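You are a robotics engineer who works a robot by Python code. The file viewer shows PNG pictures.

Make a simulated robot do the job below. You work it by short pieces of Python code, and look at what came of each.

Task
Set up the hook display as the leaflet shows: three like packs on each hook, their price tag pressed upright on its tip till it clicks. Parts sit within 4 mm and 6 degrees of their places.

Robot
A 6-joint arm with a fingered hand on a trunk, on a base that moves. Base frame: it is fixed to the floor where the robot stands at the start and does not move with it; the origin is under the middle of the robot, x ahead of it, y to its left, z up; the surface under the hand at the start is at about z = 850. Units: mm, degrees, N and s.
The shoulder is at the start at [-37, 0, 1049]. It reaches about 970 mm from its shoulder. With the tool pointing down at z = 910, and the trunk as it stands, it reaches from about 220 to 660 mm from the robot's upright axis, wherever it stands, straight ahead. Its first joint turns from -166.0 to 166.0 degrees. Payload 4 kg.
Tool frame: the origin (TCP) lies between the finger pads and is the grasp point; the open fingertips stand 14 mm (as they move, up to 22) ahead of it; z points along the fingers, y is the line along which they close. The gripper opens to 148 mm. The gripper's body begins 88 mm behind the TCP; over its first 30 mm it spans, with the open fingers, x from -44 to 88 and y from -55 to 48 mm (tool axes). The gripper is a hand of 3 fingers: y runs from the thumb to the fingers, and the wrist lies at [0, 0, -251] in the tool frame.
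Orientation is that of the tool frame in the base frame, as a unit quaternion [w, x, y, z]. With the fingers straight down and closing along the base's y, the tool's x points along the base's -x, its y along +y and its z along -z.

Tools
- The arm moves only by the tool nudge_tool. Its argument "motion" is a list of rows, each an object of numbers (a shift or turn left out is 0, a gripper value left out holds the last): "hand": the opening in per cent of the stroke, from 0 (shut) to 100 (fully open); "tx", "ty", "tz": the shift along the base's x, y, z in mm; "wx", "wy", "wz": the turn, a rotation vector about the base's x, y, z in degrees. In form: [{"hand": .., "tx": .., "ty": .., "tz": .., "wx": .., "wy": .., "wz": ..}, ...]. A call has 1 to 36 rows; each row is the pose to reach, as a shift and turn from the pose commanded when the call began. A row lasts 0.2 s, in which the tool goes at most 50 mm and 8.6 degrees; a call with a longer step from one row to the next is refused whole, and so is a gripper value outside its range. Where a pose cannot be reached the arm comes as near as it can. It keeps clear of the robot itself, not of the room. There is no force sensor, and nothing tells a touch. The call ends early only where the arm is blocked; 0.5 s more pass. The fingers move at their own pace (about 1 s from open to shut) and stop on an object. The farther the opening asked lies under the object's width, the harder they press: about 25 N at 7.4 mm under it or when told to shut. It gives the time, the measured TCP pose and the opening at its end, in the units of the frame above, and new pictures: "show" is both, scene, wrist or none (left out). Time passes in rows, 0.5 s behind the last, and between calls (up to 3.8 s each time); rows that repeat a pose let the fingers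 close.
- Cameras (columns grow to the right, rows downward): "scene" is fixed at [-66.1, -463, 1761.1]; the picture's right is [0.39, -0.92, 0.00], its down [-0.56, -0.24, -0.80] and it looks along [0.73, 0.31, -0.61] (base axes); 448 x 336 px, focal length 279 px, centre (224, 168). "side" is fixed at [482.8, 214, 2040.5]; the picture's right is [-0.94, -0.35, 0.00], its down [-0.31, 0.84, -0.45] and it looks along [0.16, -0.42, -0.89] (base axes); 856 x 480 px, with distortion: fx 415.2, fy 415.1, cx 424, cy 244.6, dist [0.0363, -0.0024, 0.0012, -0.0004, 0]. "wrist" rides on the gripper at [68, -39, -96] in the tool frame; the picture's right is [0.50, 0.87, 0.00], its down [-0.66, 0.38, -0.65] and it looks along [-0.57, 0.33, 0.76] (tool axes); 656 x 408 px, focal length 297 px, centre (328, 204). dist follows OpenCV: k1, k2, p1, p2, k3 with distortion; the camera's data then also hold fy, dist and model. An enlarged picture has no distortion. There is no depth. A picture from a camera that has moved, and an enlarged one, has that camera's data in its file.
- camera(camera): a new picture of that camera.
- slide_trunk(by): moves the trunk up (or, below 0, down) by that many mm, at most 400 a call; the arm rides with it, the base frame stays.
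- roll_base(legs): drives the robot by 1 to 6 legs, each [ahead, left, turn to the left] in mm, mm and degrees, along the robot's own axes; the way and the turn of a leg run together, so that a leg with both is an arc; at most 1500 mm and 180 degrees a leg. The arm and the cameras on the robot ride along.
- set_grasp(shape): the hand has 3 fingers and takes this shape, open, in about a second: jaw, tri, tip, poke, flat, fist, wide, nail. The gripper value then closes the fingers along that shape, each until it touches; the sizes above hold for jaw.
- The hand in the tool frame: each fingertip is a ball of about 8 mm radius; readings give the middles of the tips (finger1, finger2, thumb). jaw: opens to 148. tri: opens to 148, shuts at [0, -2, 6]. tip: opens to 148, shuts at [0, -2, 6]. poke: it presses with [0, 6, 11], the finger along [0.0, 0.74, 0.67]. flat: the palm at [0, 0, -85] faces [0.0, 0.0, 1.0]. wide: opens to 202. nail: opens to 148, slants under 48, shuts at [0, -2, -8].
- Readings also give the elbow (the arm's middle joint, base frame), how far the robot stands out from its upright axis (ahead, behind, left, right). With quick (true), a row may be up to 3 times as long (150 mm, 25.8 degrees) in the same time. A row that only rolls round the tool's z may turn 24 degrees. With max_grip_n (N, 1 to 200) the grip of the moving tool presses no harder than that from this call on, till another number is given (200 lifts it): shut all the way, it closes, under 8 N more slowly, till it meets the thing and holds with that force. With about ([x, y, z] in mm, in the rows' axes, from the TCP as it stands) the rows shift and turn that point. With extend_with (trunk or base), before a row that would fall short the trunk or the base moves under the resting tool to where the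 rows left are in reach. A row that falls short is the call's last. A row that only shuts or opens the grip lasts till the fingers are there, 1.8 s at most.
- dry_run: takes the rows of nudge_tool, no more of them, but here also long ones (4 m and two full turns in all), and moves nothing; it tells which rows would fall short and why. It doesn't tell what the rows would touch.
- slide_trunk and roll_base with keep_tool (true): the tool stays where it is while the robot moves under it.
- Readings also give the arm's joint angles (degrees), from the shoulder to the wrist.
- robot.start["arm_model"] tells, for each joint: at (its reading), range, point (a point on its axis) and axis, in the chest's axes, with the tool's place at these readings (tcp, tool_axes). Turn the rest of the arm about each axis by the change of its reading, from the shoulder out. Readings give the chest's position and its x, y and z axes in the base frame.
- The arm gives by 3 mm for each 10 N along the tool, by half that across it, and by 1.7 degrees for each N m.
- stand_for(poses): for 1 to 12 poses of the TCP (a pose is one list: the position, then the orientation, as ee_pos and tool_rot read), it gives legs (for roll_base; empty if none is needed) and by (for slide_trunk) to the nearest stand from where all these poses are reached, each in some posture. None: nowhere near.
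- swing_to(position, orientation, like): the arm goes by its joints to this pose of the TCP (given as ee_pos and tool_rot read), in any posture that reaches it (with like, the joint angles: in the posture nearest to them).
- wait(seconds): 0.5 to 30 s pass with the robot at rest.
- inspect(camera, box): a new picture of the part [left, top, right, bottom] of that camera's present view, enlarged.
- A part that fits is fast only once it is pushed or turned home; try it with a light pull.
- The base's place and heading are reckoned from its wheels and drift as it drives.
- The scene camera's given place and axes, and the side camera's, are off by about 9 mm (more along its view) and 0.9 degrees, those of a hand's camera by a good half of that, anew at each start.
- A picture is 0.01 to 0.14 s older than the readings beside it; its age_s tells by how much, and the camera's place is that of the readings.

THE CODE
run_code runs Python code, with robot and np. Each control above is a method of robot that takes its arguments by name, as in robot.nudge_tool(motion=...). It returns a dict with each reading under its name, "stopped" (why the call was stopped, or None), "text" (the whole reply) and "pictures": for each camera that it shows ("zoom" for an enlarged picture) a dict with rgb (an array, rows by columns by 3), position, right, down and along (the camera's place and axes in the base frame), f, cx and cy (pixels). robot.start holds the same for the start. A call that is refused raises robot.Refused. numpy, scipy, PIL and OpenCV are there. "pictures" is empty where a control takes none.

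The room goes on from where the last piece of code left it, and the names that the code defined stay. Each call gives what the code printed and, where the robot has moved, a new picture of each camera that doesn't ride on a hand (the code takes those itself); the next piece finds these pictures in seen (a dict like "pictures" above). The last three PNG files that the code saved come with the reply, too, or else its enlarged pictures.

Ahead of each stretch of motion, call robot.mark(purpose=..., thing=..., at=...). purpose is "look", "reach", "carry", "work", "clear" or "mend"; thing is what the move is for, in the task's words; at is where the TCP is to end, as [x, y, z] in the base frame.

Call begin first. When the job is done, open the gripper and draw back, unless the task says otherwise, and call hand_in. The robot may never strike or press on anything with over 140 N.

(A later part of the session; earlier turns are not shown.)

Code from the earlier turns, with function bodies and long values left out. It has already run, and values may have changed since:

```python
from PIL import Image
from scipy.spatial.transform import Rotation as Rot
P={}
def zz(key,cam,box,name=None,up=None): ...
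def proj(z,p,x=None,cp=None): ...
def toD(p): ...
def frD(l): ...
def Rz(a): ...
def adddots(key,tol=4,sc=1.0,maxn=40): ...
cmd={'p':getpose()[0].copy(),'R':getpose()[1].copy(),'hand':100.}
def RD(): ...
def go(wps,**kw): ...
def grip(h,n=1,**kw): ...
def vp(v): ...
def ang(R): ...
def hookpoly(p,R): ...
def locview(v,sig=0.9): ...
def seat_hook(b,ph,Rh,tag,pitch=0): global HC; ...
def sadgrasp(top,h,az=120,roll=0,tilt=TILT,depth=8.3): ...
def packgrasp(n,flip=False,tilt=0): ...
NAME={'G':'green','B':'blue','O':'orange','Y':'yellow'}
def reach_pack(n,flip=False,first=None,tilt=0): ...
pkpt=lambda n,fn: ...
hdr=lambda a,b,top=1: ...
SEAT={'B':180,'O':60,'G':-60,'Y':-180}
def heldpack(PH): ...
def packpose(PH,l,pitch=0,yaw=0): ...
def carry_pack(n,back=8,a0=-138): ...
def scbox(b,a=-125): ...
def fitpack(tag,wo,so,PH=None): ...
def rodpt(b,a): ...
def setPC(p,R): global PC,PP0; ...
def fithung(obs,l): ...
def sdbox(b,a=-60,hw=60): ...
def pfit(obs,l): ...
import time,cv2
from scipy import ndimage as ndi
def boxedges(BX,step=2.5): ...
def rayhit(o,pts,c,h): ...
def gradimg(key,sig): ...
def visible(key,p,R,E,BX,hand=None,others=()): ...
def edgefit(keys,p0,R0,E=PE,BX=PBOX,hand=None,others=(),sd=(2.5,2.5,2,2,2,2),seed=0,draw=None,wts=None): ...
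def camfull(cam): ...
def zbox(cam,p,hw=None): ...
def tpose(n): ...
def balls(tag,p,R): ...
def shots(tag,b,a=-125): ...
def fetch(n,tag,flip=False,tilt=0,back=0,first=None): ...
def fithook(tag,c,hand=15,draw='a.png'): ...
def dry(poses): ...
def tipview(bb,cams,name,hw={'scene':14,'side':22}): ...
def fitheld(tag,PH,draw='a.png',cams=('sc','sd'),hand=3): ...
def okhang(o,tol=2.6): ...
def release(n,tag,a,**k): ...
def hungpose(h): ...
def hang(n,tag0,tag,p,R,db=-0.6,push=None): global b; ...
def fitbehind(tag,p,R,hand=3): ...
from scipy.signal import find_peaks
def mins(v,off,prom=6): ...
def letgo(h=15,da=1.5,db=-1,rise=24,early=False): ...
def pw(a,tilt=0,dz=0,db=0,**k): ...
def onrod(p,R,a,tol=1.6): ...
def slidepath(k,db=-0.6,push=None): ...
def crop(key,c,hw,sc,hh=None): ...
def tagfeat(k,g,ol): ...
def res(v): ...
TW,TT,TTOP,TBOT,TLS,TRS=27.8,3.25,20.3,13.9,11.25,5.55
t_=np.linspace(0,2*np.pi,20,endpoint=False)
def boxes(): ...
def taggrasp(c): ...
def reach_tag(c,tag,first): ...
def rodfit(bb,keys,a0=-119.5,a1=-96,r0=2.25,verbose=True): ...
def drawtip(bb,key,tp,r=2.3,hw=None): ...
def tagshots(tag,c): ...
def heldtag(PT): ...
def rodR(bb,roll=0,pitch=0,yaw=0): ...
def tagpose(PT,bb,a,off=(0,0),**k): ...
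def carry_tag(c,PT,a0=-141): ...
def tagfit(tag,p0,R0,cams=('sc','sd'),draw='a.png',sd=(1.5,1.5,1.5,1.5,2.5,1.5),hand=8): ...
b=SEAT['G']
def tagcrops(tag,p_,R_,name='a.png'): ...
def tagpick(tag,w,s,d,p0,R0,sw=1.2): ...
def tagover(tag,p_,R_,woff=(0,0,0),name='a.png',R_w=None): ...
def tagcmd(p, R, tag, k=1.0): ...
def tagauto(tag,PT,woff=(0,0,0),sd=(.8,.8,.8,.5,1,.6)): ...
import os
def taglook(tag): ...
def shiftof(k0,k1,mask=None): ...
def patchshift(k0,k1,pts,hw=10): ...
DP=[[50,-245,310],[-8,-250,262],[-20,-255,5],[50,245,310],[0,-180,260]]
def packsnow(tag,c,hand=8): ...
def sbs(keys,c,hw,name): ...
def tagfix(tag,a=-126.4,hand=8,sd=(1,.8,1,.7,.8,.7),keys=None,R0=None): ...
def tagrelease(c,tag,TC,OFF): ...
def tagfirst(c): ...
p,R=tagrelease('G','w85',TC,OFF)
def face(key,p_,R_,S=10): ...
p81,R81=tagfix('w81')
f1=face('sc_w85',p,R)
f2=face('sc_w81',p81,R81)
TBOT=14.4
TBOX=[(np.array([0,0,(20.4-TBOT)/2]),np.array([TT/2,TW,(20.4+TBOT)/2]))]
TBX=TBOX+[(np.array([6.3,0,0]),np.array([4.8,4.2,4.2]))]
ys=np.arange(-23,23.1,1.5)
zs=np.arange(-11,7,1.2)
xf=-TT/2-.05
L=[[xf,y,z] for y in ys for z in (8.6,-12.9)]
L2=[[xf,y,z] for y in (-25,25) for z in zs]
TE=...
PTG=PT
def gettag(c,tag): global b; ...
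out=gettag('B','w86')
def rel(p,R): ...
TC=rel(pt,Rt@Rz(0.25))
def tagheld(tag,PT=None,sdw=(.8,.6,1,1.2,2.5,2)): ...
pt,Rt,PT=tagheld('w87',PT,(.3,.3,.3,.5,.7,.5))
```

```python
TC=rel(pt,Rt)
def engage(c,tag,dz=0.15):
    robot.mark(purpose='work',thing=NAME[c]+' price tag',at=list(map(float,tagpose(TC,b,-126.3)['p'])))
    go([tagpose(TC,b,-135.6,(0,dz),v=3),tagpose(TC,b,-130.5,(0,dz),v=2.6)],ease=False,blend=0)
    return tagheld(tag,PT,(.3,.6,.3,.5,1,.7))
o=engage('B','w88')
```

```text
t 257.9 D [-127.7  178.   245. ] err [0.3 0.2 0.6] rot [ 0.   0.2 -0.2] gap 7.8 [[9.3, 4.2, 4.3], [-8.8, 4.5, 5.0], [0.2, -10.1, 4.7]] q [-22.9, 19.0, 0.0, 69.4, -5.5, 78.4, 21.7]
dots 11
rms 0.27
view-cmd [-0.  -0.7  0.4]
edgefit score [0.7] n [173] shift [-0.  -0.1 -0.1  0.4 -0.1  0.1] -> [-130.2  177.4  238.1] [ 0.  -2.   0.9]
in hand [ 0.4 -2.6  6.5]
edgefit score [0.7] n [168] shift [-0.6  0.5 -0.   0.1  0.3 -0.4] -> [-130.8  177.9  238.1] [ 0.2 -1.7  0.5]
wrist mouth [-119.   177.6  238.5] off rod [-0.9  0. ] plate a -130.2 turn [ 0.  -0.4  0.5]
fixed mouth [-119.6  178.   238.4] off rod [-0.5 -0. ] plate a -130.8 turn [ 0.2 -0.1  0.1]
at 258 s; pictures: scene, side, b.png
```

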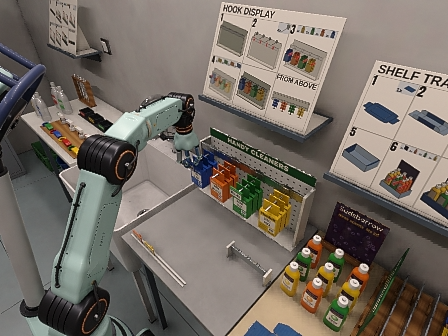

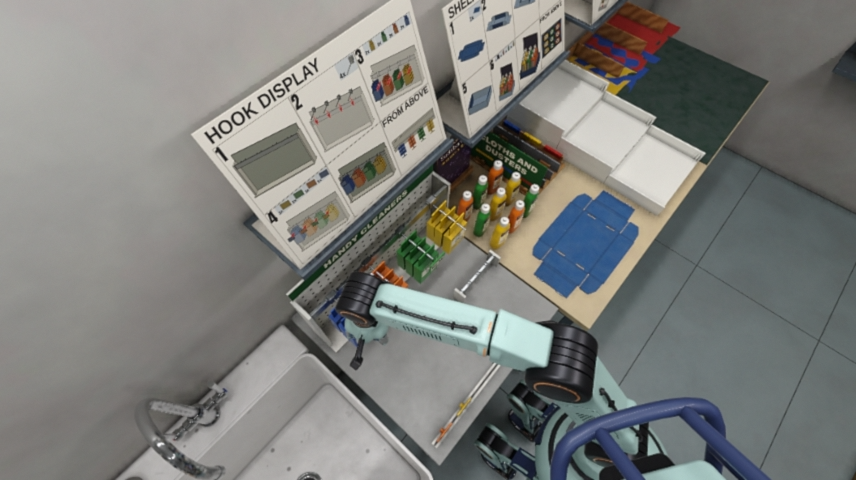

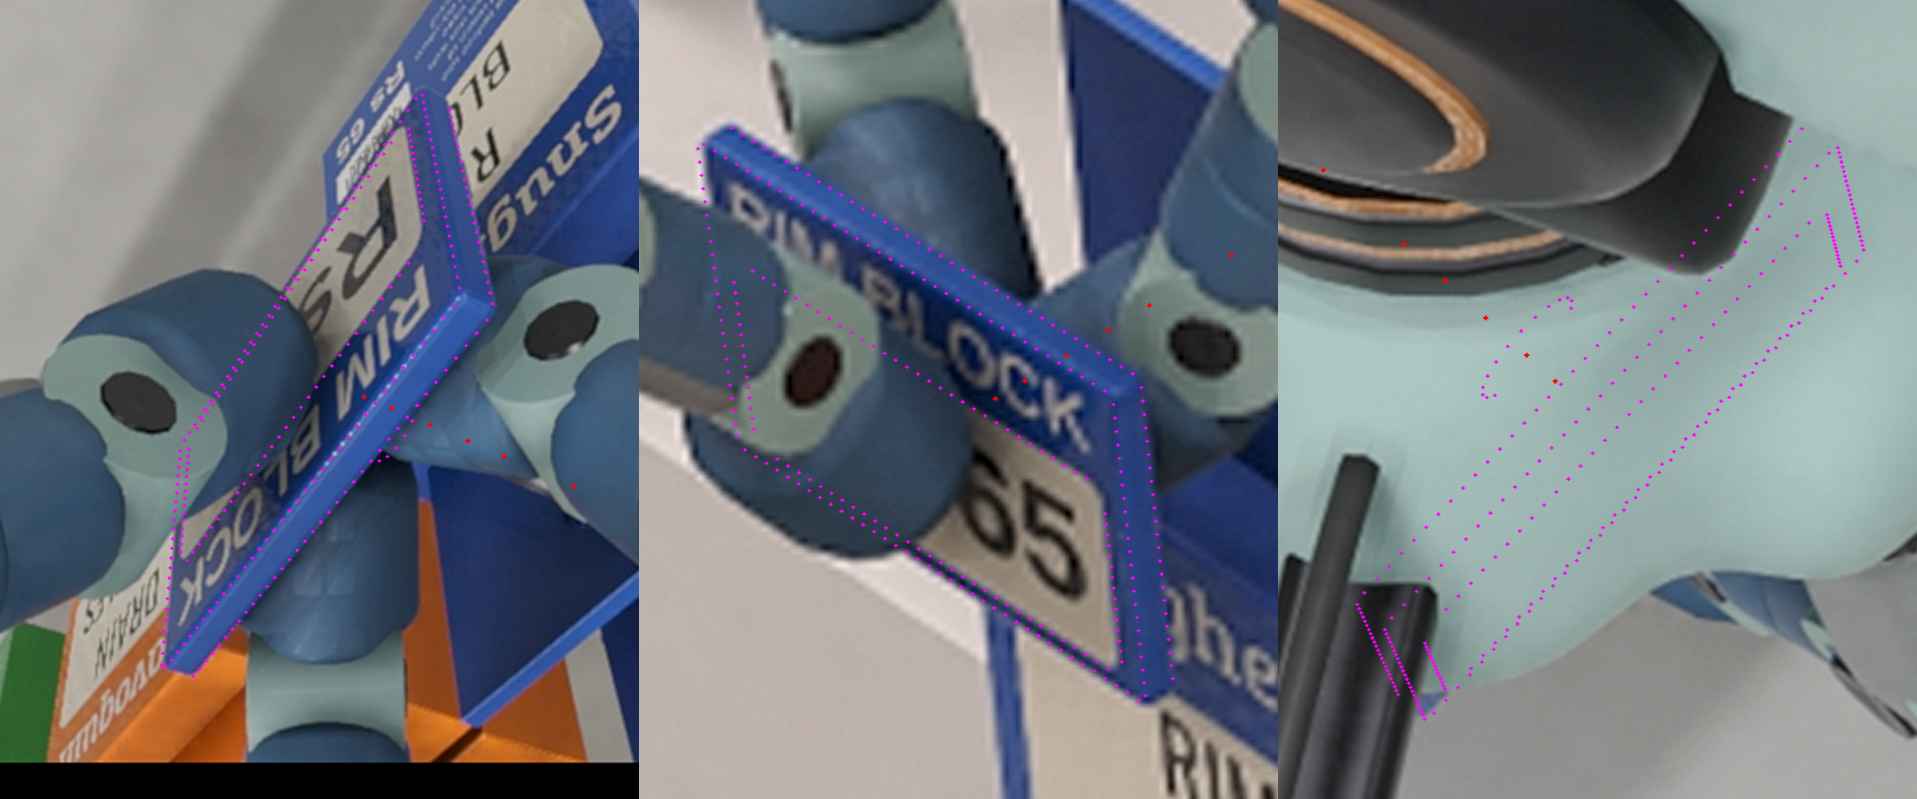

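```python
def presspull(c,t1,t2,OFF,apress=-120.0,apull=-129.2):
    go([tagpose(TC,b,-127.5,OFF,v=2.6),tagpose(TC,b,apress,OFF,v=2.6)],ease=False,blend=0)
    def look(t,dy):
        tagshots(t,frD(rodpt(b,-128)))
        if adddots(t+'_all',3)>=5: locview(t,2.0)
        pv,Rv=vp(t); p,R=edgefit([t+'_z'],pv+Rv@(PT[0]+[0,dy,0]),Rv@PT[1],E=TE,BX=TBX,hand=(pv,Rv,8),sd=(.4,.9,.4,.5,1,.5)); print('in hand',Rv.T@(p-pv),'was',PT[0])
    look(t1,-1.6); zz('now_sc','scene',[180,120,330,260]); patchshift('ref_sc','now_sc',DP)
    go([tagpose(TC,b,apull,OFF,v=3.1)],ease=False,blend=0); look(t2,0)
    sbs(['sc_'+t1,'sc_'+t2,'sd_'+t1,'sd_'+t2],rodpt(b,-126)+[0,0,3],34,'a.png')
    z0,z1=P['sc_'+t1],P['sc_'+t2]; 
    for t in (t1,t2): tagfix(t,-126.4 if t==t1 else -127.5,keys=['sc_'+t],sd=(1.2,.6,.4,.7,.8,.7))
OFF=(1.7,0.15); presspull('B','w89','w90',OFF)
```

```text
t 259.1 D [-121.2  179.3  245.3] err [-3.6 -0.2  0.6] rot [-0.1  0.2 -0.2] gap 8.3 [[9.2, 3.7, 4.8], [-8.7, 3.0, 5.0], [-0.5, -11.8, 5.2]] q [-22.7, 20.6, 0.0, 66.7, -5.4, 79.8, 21.4]
edgefit score [0.7] n [180] shift [-0.1 -0.1 -0.   0.5 -0.4 -0.6] -> [-123.3  179.8  238.5] [ 0.1 -2.3  0.1]
in hand [ 0.3 -4.3  6.4] was [ 0.5 -2.6  6.4]
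display shift px [(0.1, 0.1, 1.0), (0.1, 0.1, 0.99), (0.1, -0.1, 1.0), (0.1, 0.1, 1.0), (-0.1, -0.1, 0.99)]
t 260.2 D [-123.8  178.6  246.2] err [ 3.  -0.9  1.7] rot [-0.1 -0.2 -0.3] gap 7.5 [[8.5, 6.1, 4.4], [-8.4, 5.3, 6.6], [-0.4, -9.7, 4.0]] q [-22.9, 19.2, 0.0, 68.8, -5.6, 78.5, 21.7]
rms 0.21
view-cmd [ 1.7 -1.8  1.4]
edgefit score [0.7] n [173] shift [ 0.5  0.2 -0.1  0.4 -0.3 -0.3] -> [-126.7  178.3  239.1] [ 0.  -2.4  0.4]
in hand [ 0.6 -2.1  6.5] was [ 0.5 -2.6  6.4]
edgefit score [0.7] n [161] shift [-0.4  0.8  0.3 -0.   0.2 -1.1] -> [-126.8  179.3  238.6] [ 0.  -1.5 -0.7]
plate [-126.8  179.3  238.6] turn [-0.   0.2 -1.1]
edgefit score [0.7] n [169] shift [ 0.5  0.1  0.1  0.2 -0.1 -0.4] -> [-127.   178.6  238.3] [ 0.2 -1.7 -0. ]
plate [-127.   178.6  238.3] turn [ 0.2 -0.1 -0.4]
at 260 s; pictures: scene, side, a.png
```

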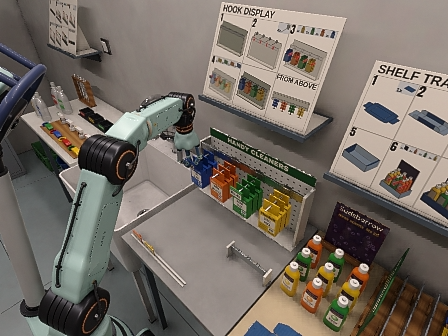

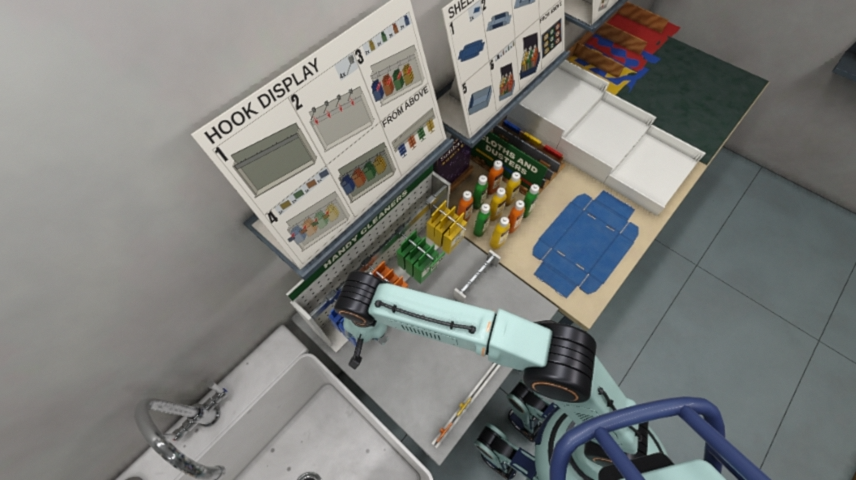

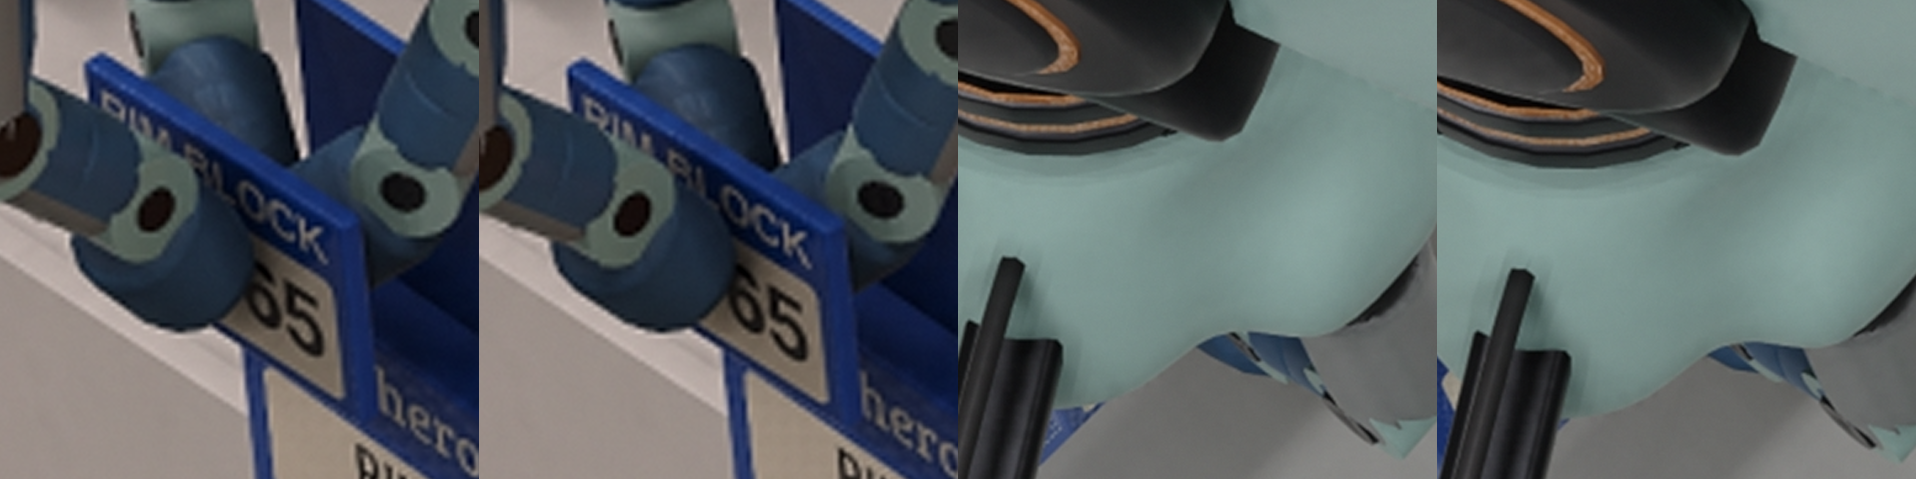

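```python
p,R=tagrelease('B','w91',TC,(1.0,0.15))
im1=Image.open('b.png').copy(); im1.resize((im1.width*2//3,im1.height*2//3)).save('a.png')
PTB=PT; PTG0=PTG
PTG=((PTG0[0]+PTB[0])/2,Rot.from_matrix([PTG0[1],PTB[1]]).mean().as_matrix())
if abs(toD(p)[0]+126.3)<1.5 and np.abs(ang(R)).max()<4: out=gettag('O','w92')
```

```text
rows 4 clear [('tagHB', (2.5, 0, 0)), ('rod', (7.4, 0, 16)), ('B3Hh', (8.5, 0, 19))]
t 262.0 D [-123.1  179.   277.5] err [ 0.8  0.2 -0.1] rot [ 0.   0.  -0.2] gap 26.4 [[17.8, 10.2, 4.9], [-17.5, 9.9, 7.0], [-0.2, -21.3, 6.4]] q [-22.9, 19.7, 0.0, 62.9, -5.5, 84.1, 21.1]
edgefit score [0.6] n [221, 65] shift [-0.2 -0.3  0.  -0.3 -0.1 -1.3] -> [-126.6  178.1  238.3] [-0.2 -1.7 -0.9]
plate [-126.6  178.1  238.3] turn [-0.3 -0.1 -1.3]
rows 13 clear [('tagO', (3.2, 12, 16)), ('sockO', (6.9, 12, 0)), ('rail', (6.9, 12, 16)), ('table', (12.8, 12, 0))]
t 264.9 D [-387.5  210.    22. ] err [-0.4  0.   1.2] rot [ 0.1  0.1 -0. ] gap 29.5 [[19.1, 10.5, 5.5], [-19.2, 11.5, 5.5], [0.0, -21.5, 5.9]] q [-40.6, 8.8, 0.0, 130.6, -12.0, 33.4, 50.4]
edgefit score [0.7] n [183] shift [ 0.2 -0.1  1.6  0.1  0.4  0.4] -> [-389.3  209.9   15.6] [-0.   0.2  0.2]
hand off by [-0.6  0.  -1. ]
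t 266.8 D [-387.2  210.    22.4] err [-0.1  0.   1.6] rot [ 0.2  0.  -0. ] gap 7.3 [[9.8, 5.8, 4.9], [-9.2, 6.2, 4.8], [0.1, -7.3, 5.3]] q [-40.6, 8.7, 0.0, 130.6, -12.1, 33.4, 50.4]
rows 11 clear [('rod', (2.5, 10, 0)), ('tagY', (23.4, 0, 53)), ('O3Hh', (27.7, 10, 5)), ('rail', (37.3, 0, 57))]
t 269.9 D [-136.6   60.2  244.6] err [ 1.  -0.4  0.3] rot [ 0.2  0.1 -0.2] gap 7.2 [[8.7, 5.7, 4.5], [-9.2, 4.6, 5.6], [0.1, -7.3, 5.3]] q [-9.6, 10.0, 0.0, 82.7, -2.1, 70.7, 10.8]
dots 18
rms 0.57
view-cmd [-0.3 -0.8 -0.5]
edgefit score [0.7] n [172] shift [ 1.   0.2  0.5  0.6 -1.3 -2.1] -> [-138.8   60.2  237.9] [ 0.7 -2.9 -2.2]
in hand [ 0.3 -1.7  5.7]
edgefit score [0.7] n [156, 74] shift [-0.8  0.6 -0.2  0.2  0.2 -0.6] -> [-139.5   60.8  237.7] [ 0.9 -2.7 -2.8]
wrist mouth [-127.6   59.8  238.5] off rod [-1.   0.2] plate a -138.8 turn [ 0.6 -1.2 -2.3]
fixed mouth [-128.3   60.3  238.2] off rod [-0.5  0. ] plate a -139.5 turn [ 0.8 -1.  -2.9]
at 270 s; pictures: scene, side, a.png, b.png
```

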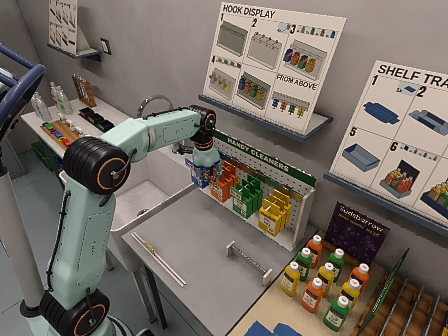

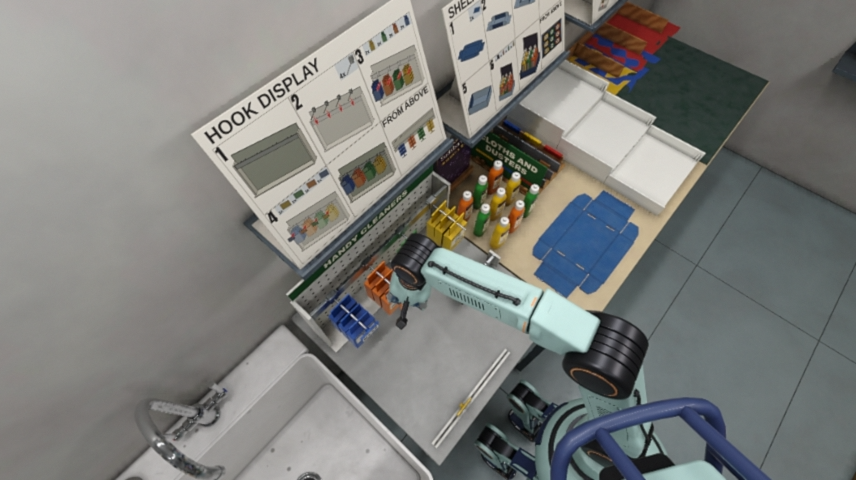

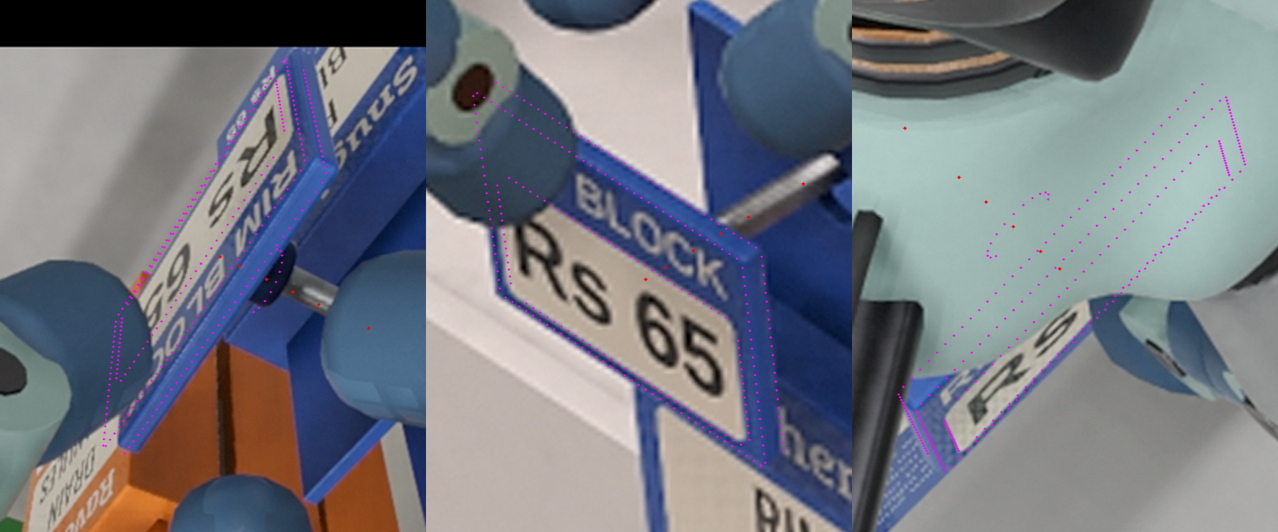

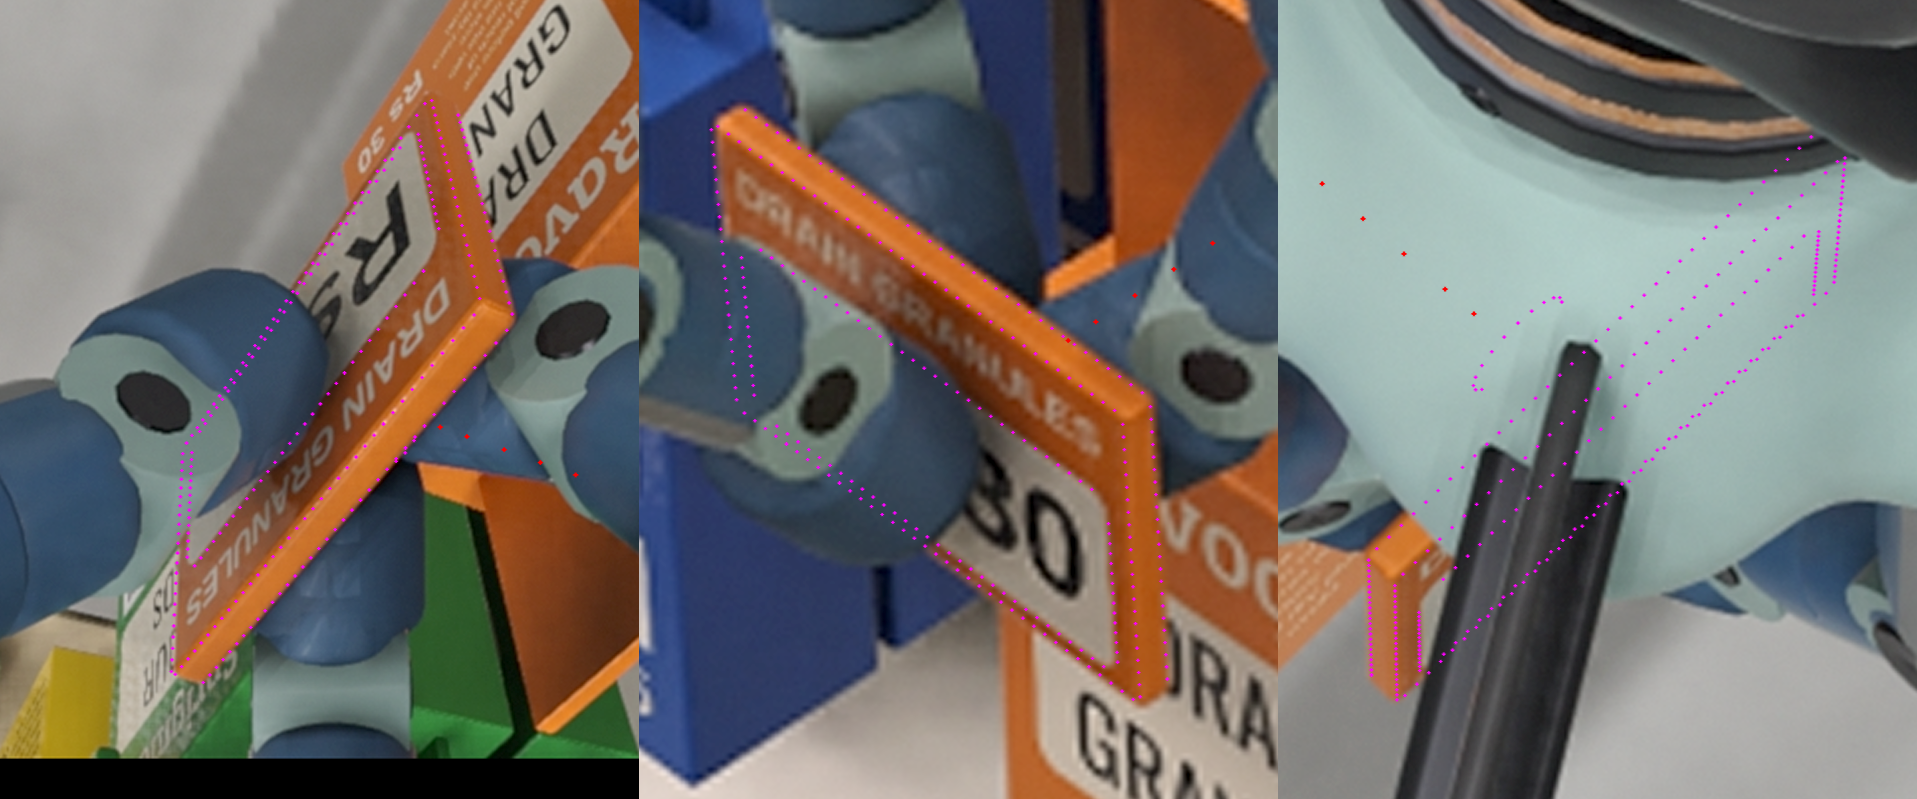

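```python
pt,Rt,PT=out
TC=rel(pt+RD()@[0.2,-0.15,0],Rt@Rz(0.25))
o=engage('O','w93')
```

```text
t 271.0 D [-127.    59.9  244.4] err [ 1.6 -1.  -0.4] rot [ 0.2 -0.1  0. ] gap 7.2 [[8.7, 5.7, 4.5], [-9.2, 4.6, 5.6], [0.1, -7.3, 5.3]] q [-9.6, 12.3, 0.0, 79.1, -2.5, 73.1, 8.0]
dots 17
rms 0.18
view-cmd [ 0.4 -0.8 -0.3]
edgefit score [0.6] n [170] shift [ 0.1 -0.1  0.1 -0.1 -0.1 -0. ] -> [-129.2   60.3  238.7] [-0.2 -2.   0.5]
in hand [ 0.2 -1.6  5.6]
edgefit score [0.7] n [155, 75] shift [-0.6  0.5 -0.3  0.2  0.3 -0.2] -> [-129.7   60.8  238.5] [-0.  -1.7  0.3]
wrist mouth [-117.9   60.4  239.1] off rod [-0.4  0.7] plate a -129.2 turn [-0.2 -0.4  0.4]
fixed mouth [-118.5   60.8  238.8] off rod [0.  0.3] plate a -129.7 turn [-0.  -0.1  0.2]
at 271 s; pictures: scene, side, b.png
```

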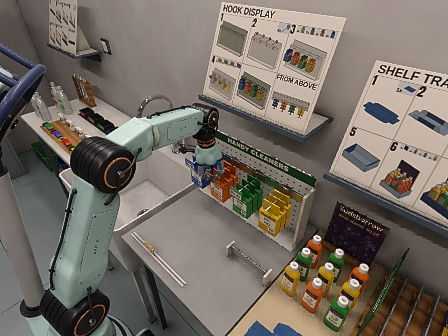

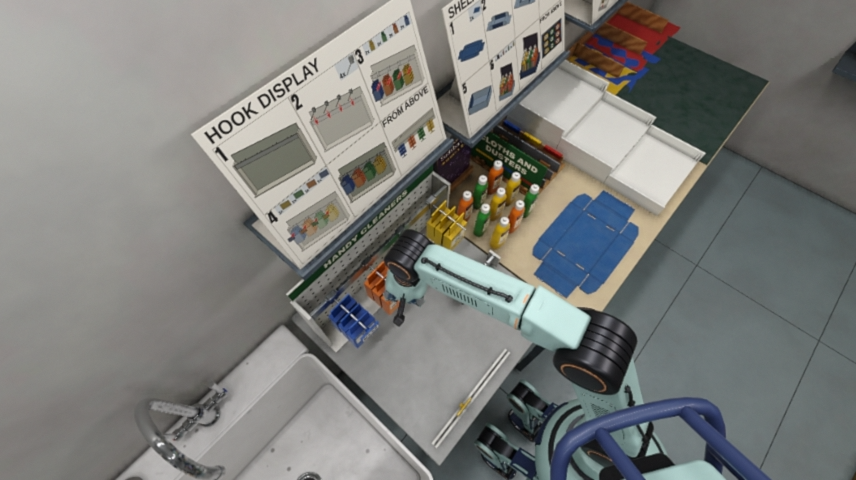

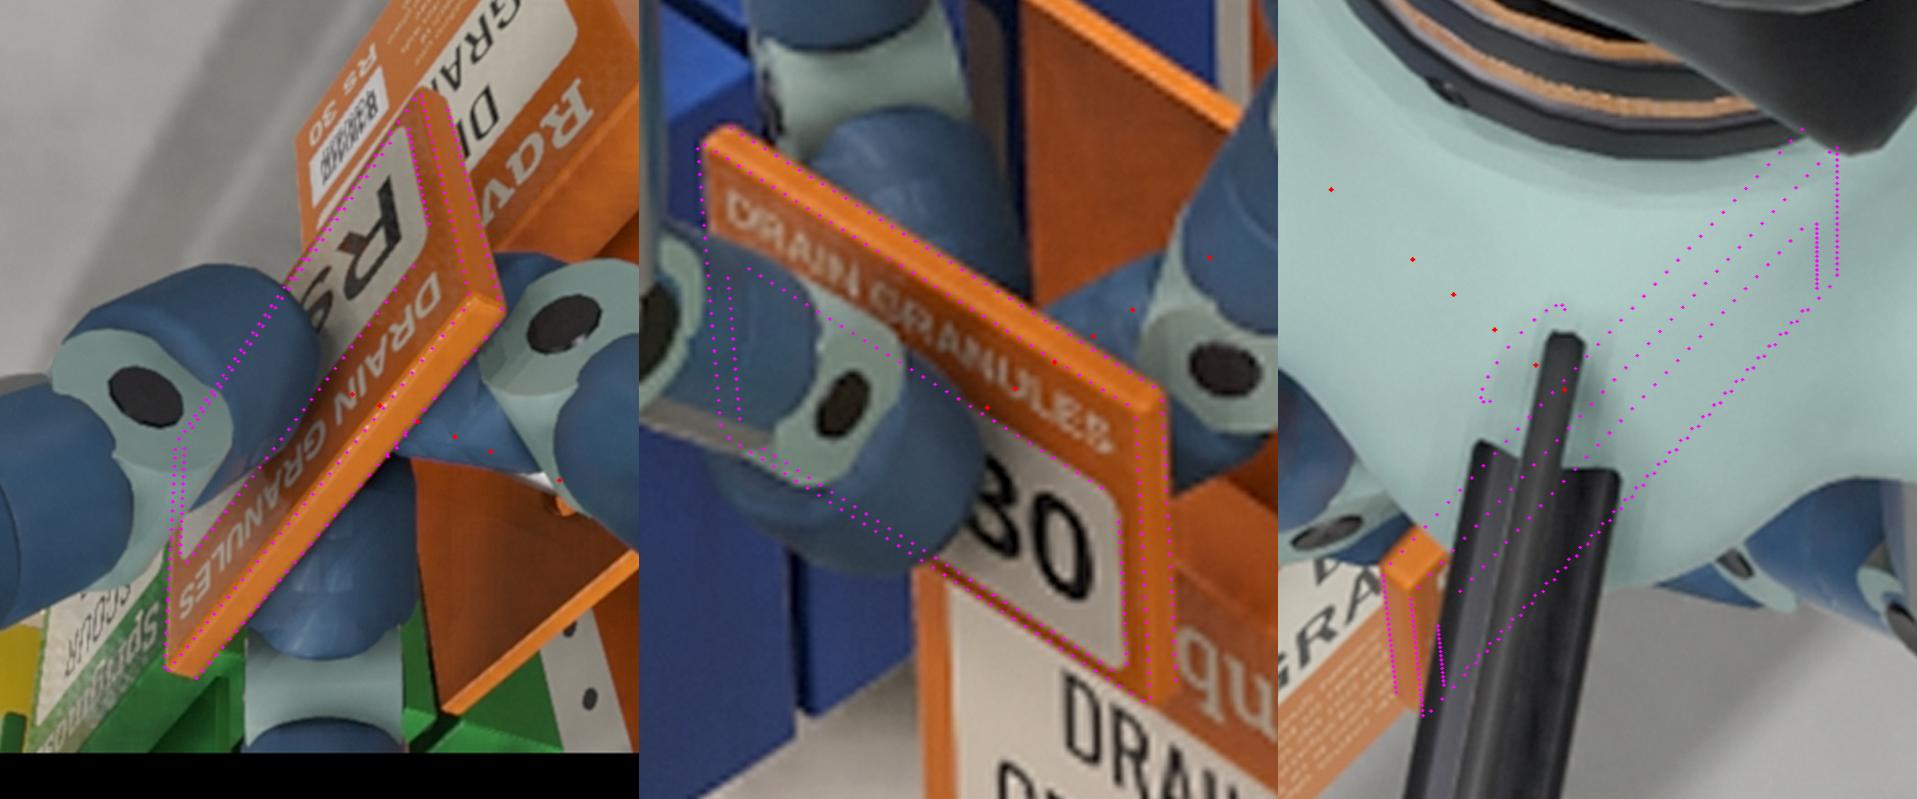

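```python
OFF=(-0.3,0.0); presspull('O','w94','w95',OFF,apress=-120.0,apull=-129.5)
```

```text
t 272.3 D [-120.7   60.6  246.7] err [-2.7  0.   1.7] rot [-0.   0.3 -0. ] gap 7.6 [[8.9, 4.9, 3.6], [-9.0, 3.6, 4.7], [0.2, -11.2, 5.8]] q [-9.6, 13.7, 0.0, 76.7, -2.5, 74.4, 7.9]
rms 0.16
view-cmd [-4.3  0.3  0.7]
edgefit score [0.7] n [177] shift [-0.8 -0.2 -0.2  0.1 -0.  -0.4] -> [-125.9   60.9  239.4] [-0.2 -1.7  0.2]
in hand [ 0.2 -4.1  5.9] was [ 0.3 -1.7  5.7]
display shift px [(-0.1, -0.1, 0.99), (0.1, 0.1, 0.99), (0.1, -0.1, 1.0), (-0.6, -5.3, 0.42), (-0.1, -0.1, 0.99)]
t 273.6 D [-129.6   60.2  245. ] err [-2.1 -0.4  0.3] rot [ 0.1 -0.2  0.1] gap 6.8 [[9.5, 5.4, 5.6], [-8.6, 5.2, 4.7], [0.2, -8.7, 5.1]] q [-9.6, 12.2, 0.0, 79.0, -2.5, 73.1, 8.0]
rms 0.14
view-cmd [-0.9 -0.7  0.9]
edgefit score [0.7] n [170] shift [-0.4  0.1 -0.2 -0.1  0.   0.2] -> [-129.9   60.3  239.6] [-0.3 -2.   0.8]
in hand [ 0.5 -2.   5.8] was [ 0.3 -1.7  5.7]
edgefit score [0.7] n [173] shift [ 0.5  1.1  0.5 -0.2  0.5 -0.5] -> [-125.9   61.9  238.7] [-0.2 -1.1 -0.4]
plate [-125.9   61.9  238.7] turn [-0.2  0.5 -0.5]
edgefit score [0.7] n [130] shift [-2.2  0.4 -0.  -0.5 -0.  -0.3] -> [-129.7   61.2  238.1] [-0.5 -1.7 -0.2]
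plate [-129.7   61.2  238.1] turn [-0.5 -0.  -0.3]
at 274 s; pictures: scene, side, a.png
```

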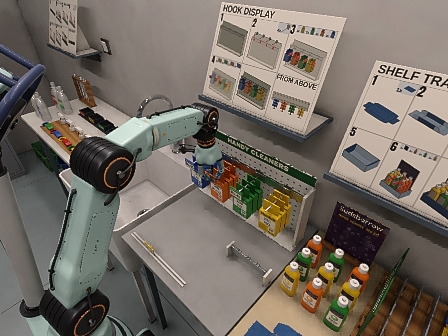

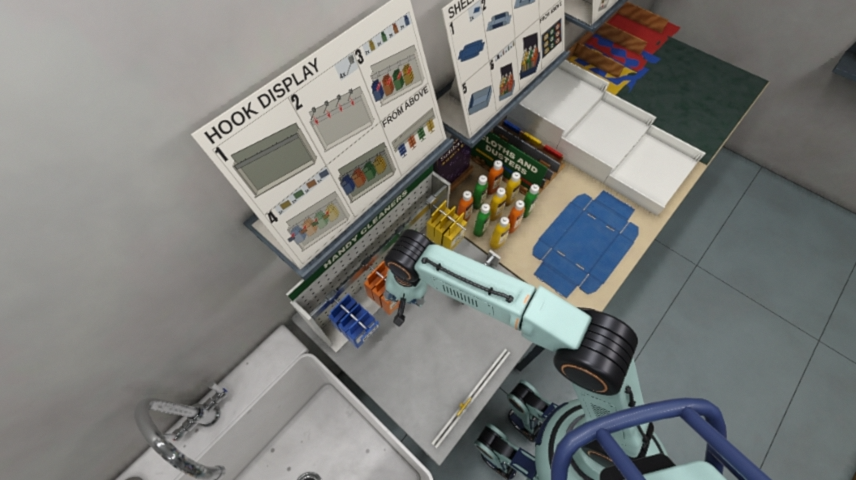

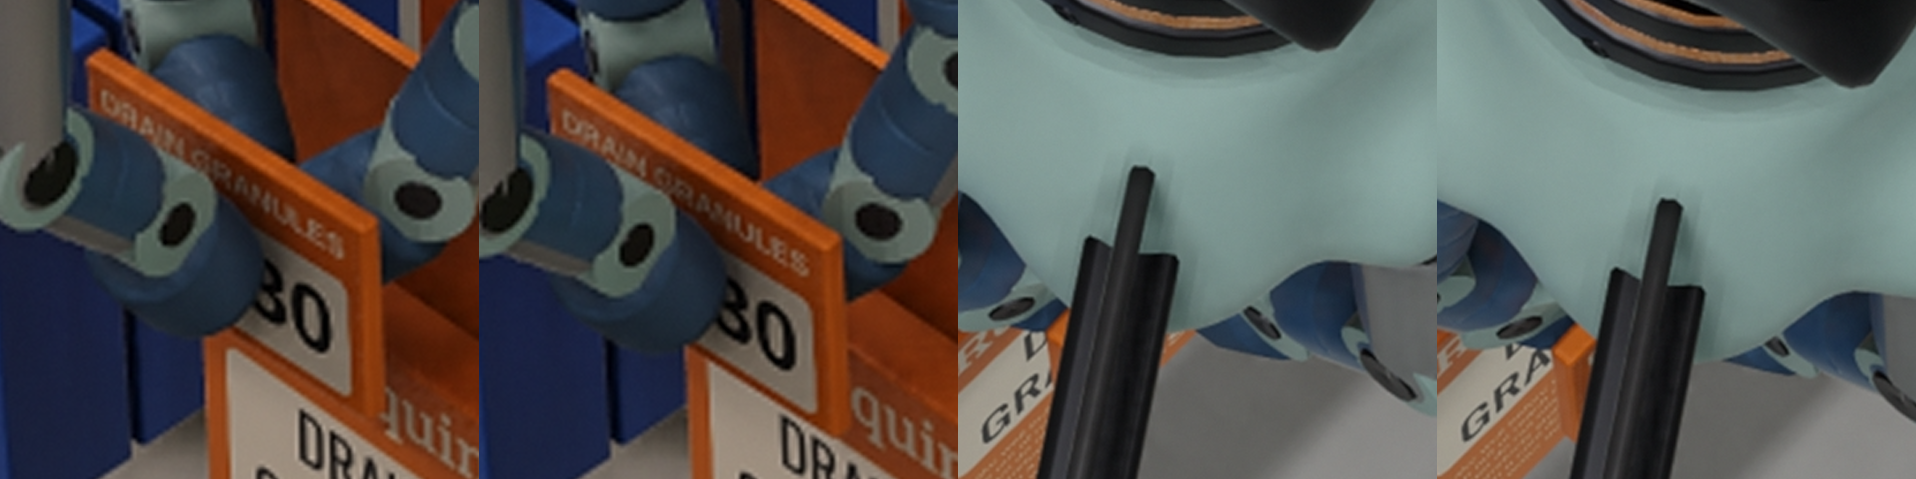

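```python
def presspull(c,t1,t2,OFF,apress=-118.6,apull=-129.4,gn=30):
    go([tagpose(TC,b,-127.5,OFF,v=2.6),tagpose(TC,b,apress,OFF,v=2.6)],ease=False,blend=0,max_grip_n=gn)
    def look(t,dy):
        tagshots(t,frD(rodpt(b,-128)))
        if adddots(t+'_all',3)>=5: locview(t,2.0)
        pv,Rv=vp(t); p,R=edgefit([t+'_z'],pv+Rv@(PT[0]+[0,dy,0]),Rv@PT[1],E=TE,BX=TBX,hand=(pv,Rv,8),sd=(.4,1.0,.4,.5,1,.5)); print('in hand',Rv.T@(p-pv),'was',PT[0])
    look(t1,-2); zz('now_sc','scene',[180,120,330,260]); patchshift('ref_sc','now_sc',DP)
    go([tagpose(TC,b,apull,OFF,v=3.6)],ease=False,blend=0); look(t2,0)
    sbs(['sc_'+t1,'sc_'+t2,'sd_'+t1,'sd_'+t2],rodpt(b,-126)+[0,0,3],34,'a.png')
    for t in (t1,t2): tagfix(t,-126.4 if t==t1 else -127.5,keys=['sc_'+t],sd=(1.2,.6,.4,.7,.8,.7))
OFF=(-0.6,-0.2); presspull('O','w96','w97',OFF)
```

```text
t 275.0 D [-121.8   59.4  246.7] err [-5.1 -0.9  1.9] rot [ 0.1  0.3 -0. ] gap 7.5 [[9.5, 3.0, 4.3], [-8.8, 2.8, 4.8], [0.2, -11.1, 5.7]] q [-9.3, 13.8, 0.0, 76.7, -2.4, 74.4, 7.7]
edgefit score [0.7] n [178] shift [-0.7 -0.  -0.3 -0.2 -0.2  0.1] -> [-122.6   60.3  239.4] [-0.4 -2.   0.7]
in hand [ 0.3 -4.4  5.9] was [ 0.3 -1.7  5.7]
display shift px [(-0.1, -0.1, 0.99), (0.1, 0.1, 0.99), (0.1, -0.1, 1.0), (-0.8, -5.3, 0.42), (-0.1, -0.1, 0.99)]
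t 276.3 D [-127.2   59.5  245.8] err [ 0.2 -0.8  1.3] rot [-0.  -0.1 -0. ] gap 6.6 [[9.7, 5.0, 4.5], [-8.4, 4.1, 4.7], [-0.3, -9.2, 5.1]] q [-9.7, 12.4, 0.0, 78.8, -2.6, 73.2, 8.0]
rms 0.16
view-cmd [0.  0.1 1. ]
edgefit score [0.6] n [170] shift [-0.7 -0.  -0.2 -0.3  0.3  0.1] -> [-129.2   60.6  239.5] [-0.5 -1.7  0.7]
in hand [ 0.3 -2.4  5.8] was [ 0.3 -1.7  5.7]
edgefit score [0.7] n [154] shift [ 0.8  0.2  0.1 -0.2 -0.7 -0.2] -> [-125.6   61.   238.4] [-0.2 -2.3 -0.1]
plate [-125.6   61.   238.4] turn [-0.2 -0.7 -0.2]
edgefit score [0.7] n [141] shift [-1.7  0.7  0.1 -0.4  0.2 -0.2] -> [-129.2   61.5  238.3] [-0.4 -1.4 -0.1]
plate [-129.2   61.5  238.3] turn [-0.4  0.2 -0.2]
at 276 s; pictures: scene, side, a.png
```

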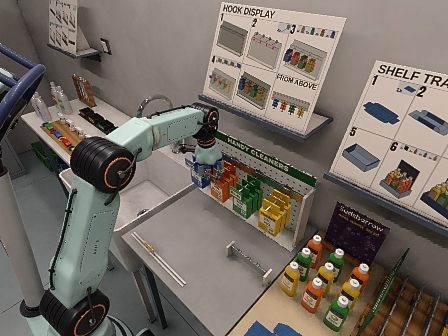

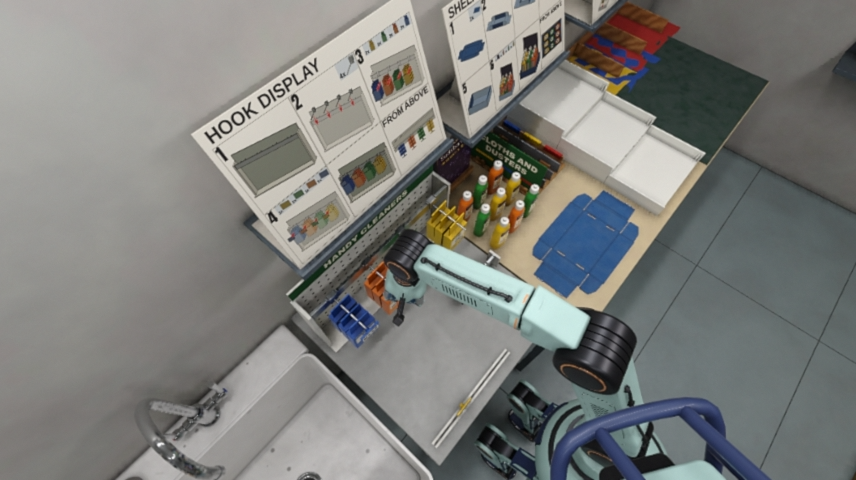

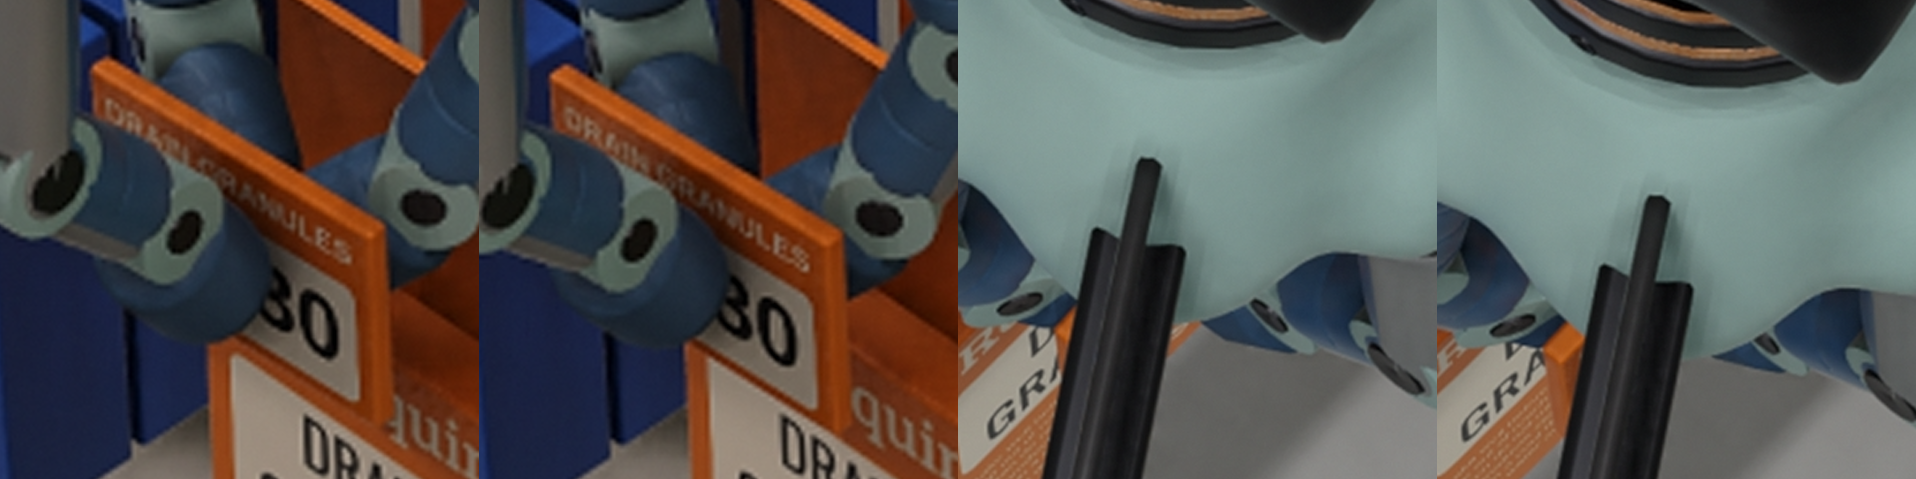

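```python
def tagtrack(k0,k1):
    z=P[k0]; q=frD(rodpt(b,-127.8)+[0,-17,0]); u,v=(proj(z,q)/z['up']).astype(int); hw=26
    a=cv2.cvtColor(z['rgb'],cv2.COLOR_RGB2GRAY).astype(np.float32); c=cv2.cvtColor(P[k1]['rgb'],cv2.COLOR_RGB2GRAY).astype(np.float32)
    m=cv2.matchTemplate(c[v-hw-20:v+hw+20,u-hw//2-20:u+hw+20],a[v-hw:v+hw,u-hw//2:u+hw],cv2.TM_CCOEFF_NORMED); m=cv2.resize(m,None,fx=8,fy=8,interpolation=cv2.INTER_CUBIC); j,i=np.unravel_index(m.argmax(),m.shape)
    d=np.array([(i+.5)/8-20.5,(j+.5)/8-20.5]); J=np.array([(proj(z,q+RD()[:,k])-proj(z,q))/z['up'] for k in (0,1)]).T
    print('tag moved (a,b)',np.round(np.linalg.solve(J,d),2),round(float(m.max()),2))
def look(t,dy,ref=None):
    tagshots(t,frD(rodpt(b,-128)))
    if adddots(t+'_all',3)>=5: locview(t,2.0)
    pv,Rv=vp(t); p,R=edgefit([t+'_z'],pv+Rv@(PT[0]+[0,dy,0]),Rv@PT[1],E=TE,BX=TBX,hand=(pv,Rv,8),sd=(.4,.9,.4,.5,1,.5)); print('in hand',Rv.T@(p-pv),'was',PT[0])
    if ref: tagtrack('sc_'+ref,'sc_'+t)
tagtrack('sc_w96','sc_w97')
go([tagpose(TC,b,-119.0,OFF,v=3)],ease=False,blend=0); look('w98',-2.5,'w96')
go([tagpose(TC,b,-126.6,OFF,v=2.6)],ease=False,blend=0); look('w99',-0.7,'w98')
```

```text
tag moved (a,b) [-3.2  0.9] 0.99
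t 277.5 D [-121.7   60.3  245.2] err [-4.6  0.   0.4] rot [ 0.1  0.3 -0. ] gap 7.5 [[9.3, 3.1, 4.6], [-9.1, 2.3, 5.0], [-0.5, -11.1, 6.3]] q [-9.5, 13.8, 0.0, 76.7, -2.4, 74.4, 7.8]
rms 0.19
view-cmd [-5.   0.1  0. ]
edgefit score [0.7] n [179] shift [-0.7  0.2 -0.1 -0.   0.3 -0.1] -> [-126.4   60.7  238.7] [-0.2 -1.4  0.5]
in hand [ 0.5 -4.8  5.7] was [ 0.3 -1.7  5.7]
tag moved (a,b) [-0.3  0.7] 1.0
t 278.6 D [-124.    59.8  244.9] err [ 0.6 -0.5  0.3] rot [ 0.1 -0.2  0.1] gap 7.0 [[9.0, 3.6, 5.2], [-9.4, 3.8, 5.0], [-0.5, -10.0, 4.9]] q [-9.6, 12.8, 0.0, 78.2, -2.5, 73.3, 7.9]
rms 0.15
view-cmd [ 0.8 -0.3  0.3]
edgefit score [0.7] n [173] shift [-0.6  0.1 -0.2 -0.2 -0.3 -0.2] -> [-126.3   60.2  238.7] [-0.4 -2.3  0.4]
in hand [ 0.4 -3.   5.9] was [ 0.3 -1.7  5.7]
tag moved (a,b) [-0.6 -0.7] 1.0
at 279 s; pictures: scene, side, 680_zoom.png, 681_zoom.png, 682_zoom.png
```

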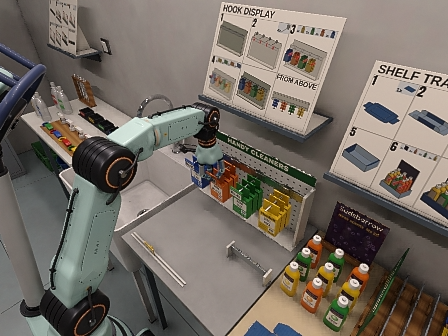

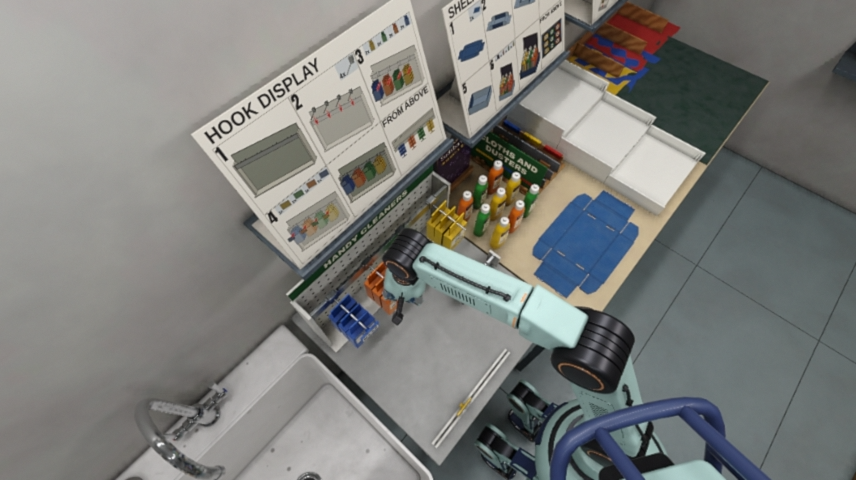

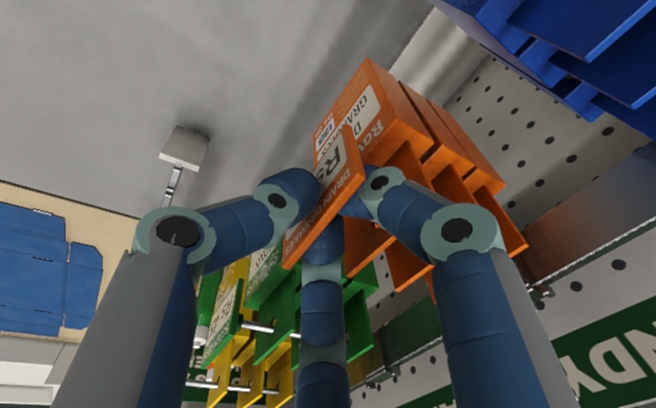

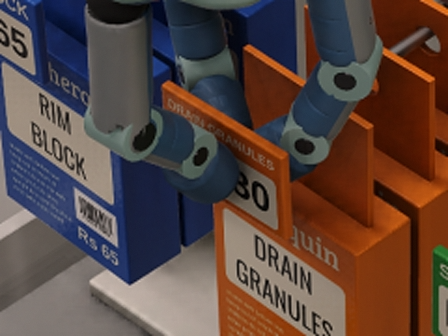

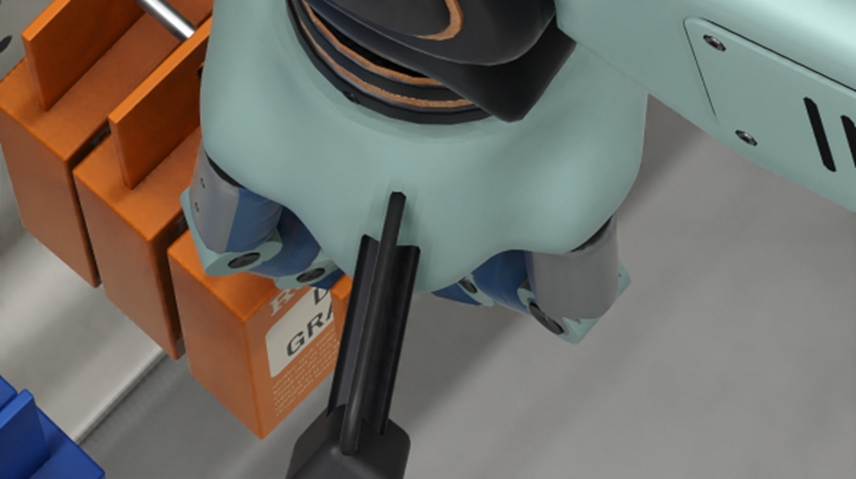

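```python
go([tagpose(TC,b,-128.0,OFF,v=2.6)],ease=False,blend=0); look('w100',-0.8,'w99')
sbs(['sc_w98','sc_w99','sc_w100'],rodpt(b,-126)+[0,0,3],34,'a.png')
```

```text
t 279.3 D [-126.    59.8  244.5] err [ 0.1 -0.5 -0.1] rot [ 0.1 -0.2  0.1] gap 6.8 [[9.0, 4.9, 5.5], [-9.4, 3.8, 5.0], [-0.6, -8.4, 4.7]] q [-9.6, 12.4, 0.0, 78.9, -2.5, 73.1, 8.0]
rms 0.14
view-cmd [-1.3 -0.1  0.3]
edgefit score [0.7] n [173] shift [-0.1  0.2 -0.1 -0.2  0.1  0.2] -> [-129.4   60.6  238.8] [-0.4 -1.9  0.8]
in hand [ 0.5 -2.5  5.8] was [ 0.3 -1.7  5.7]
tag moved (a,b) [-2.8  0.4] 0.99
at 279 s; pictures: scene, side, a.png
```

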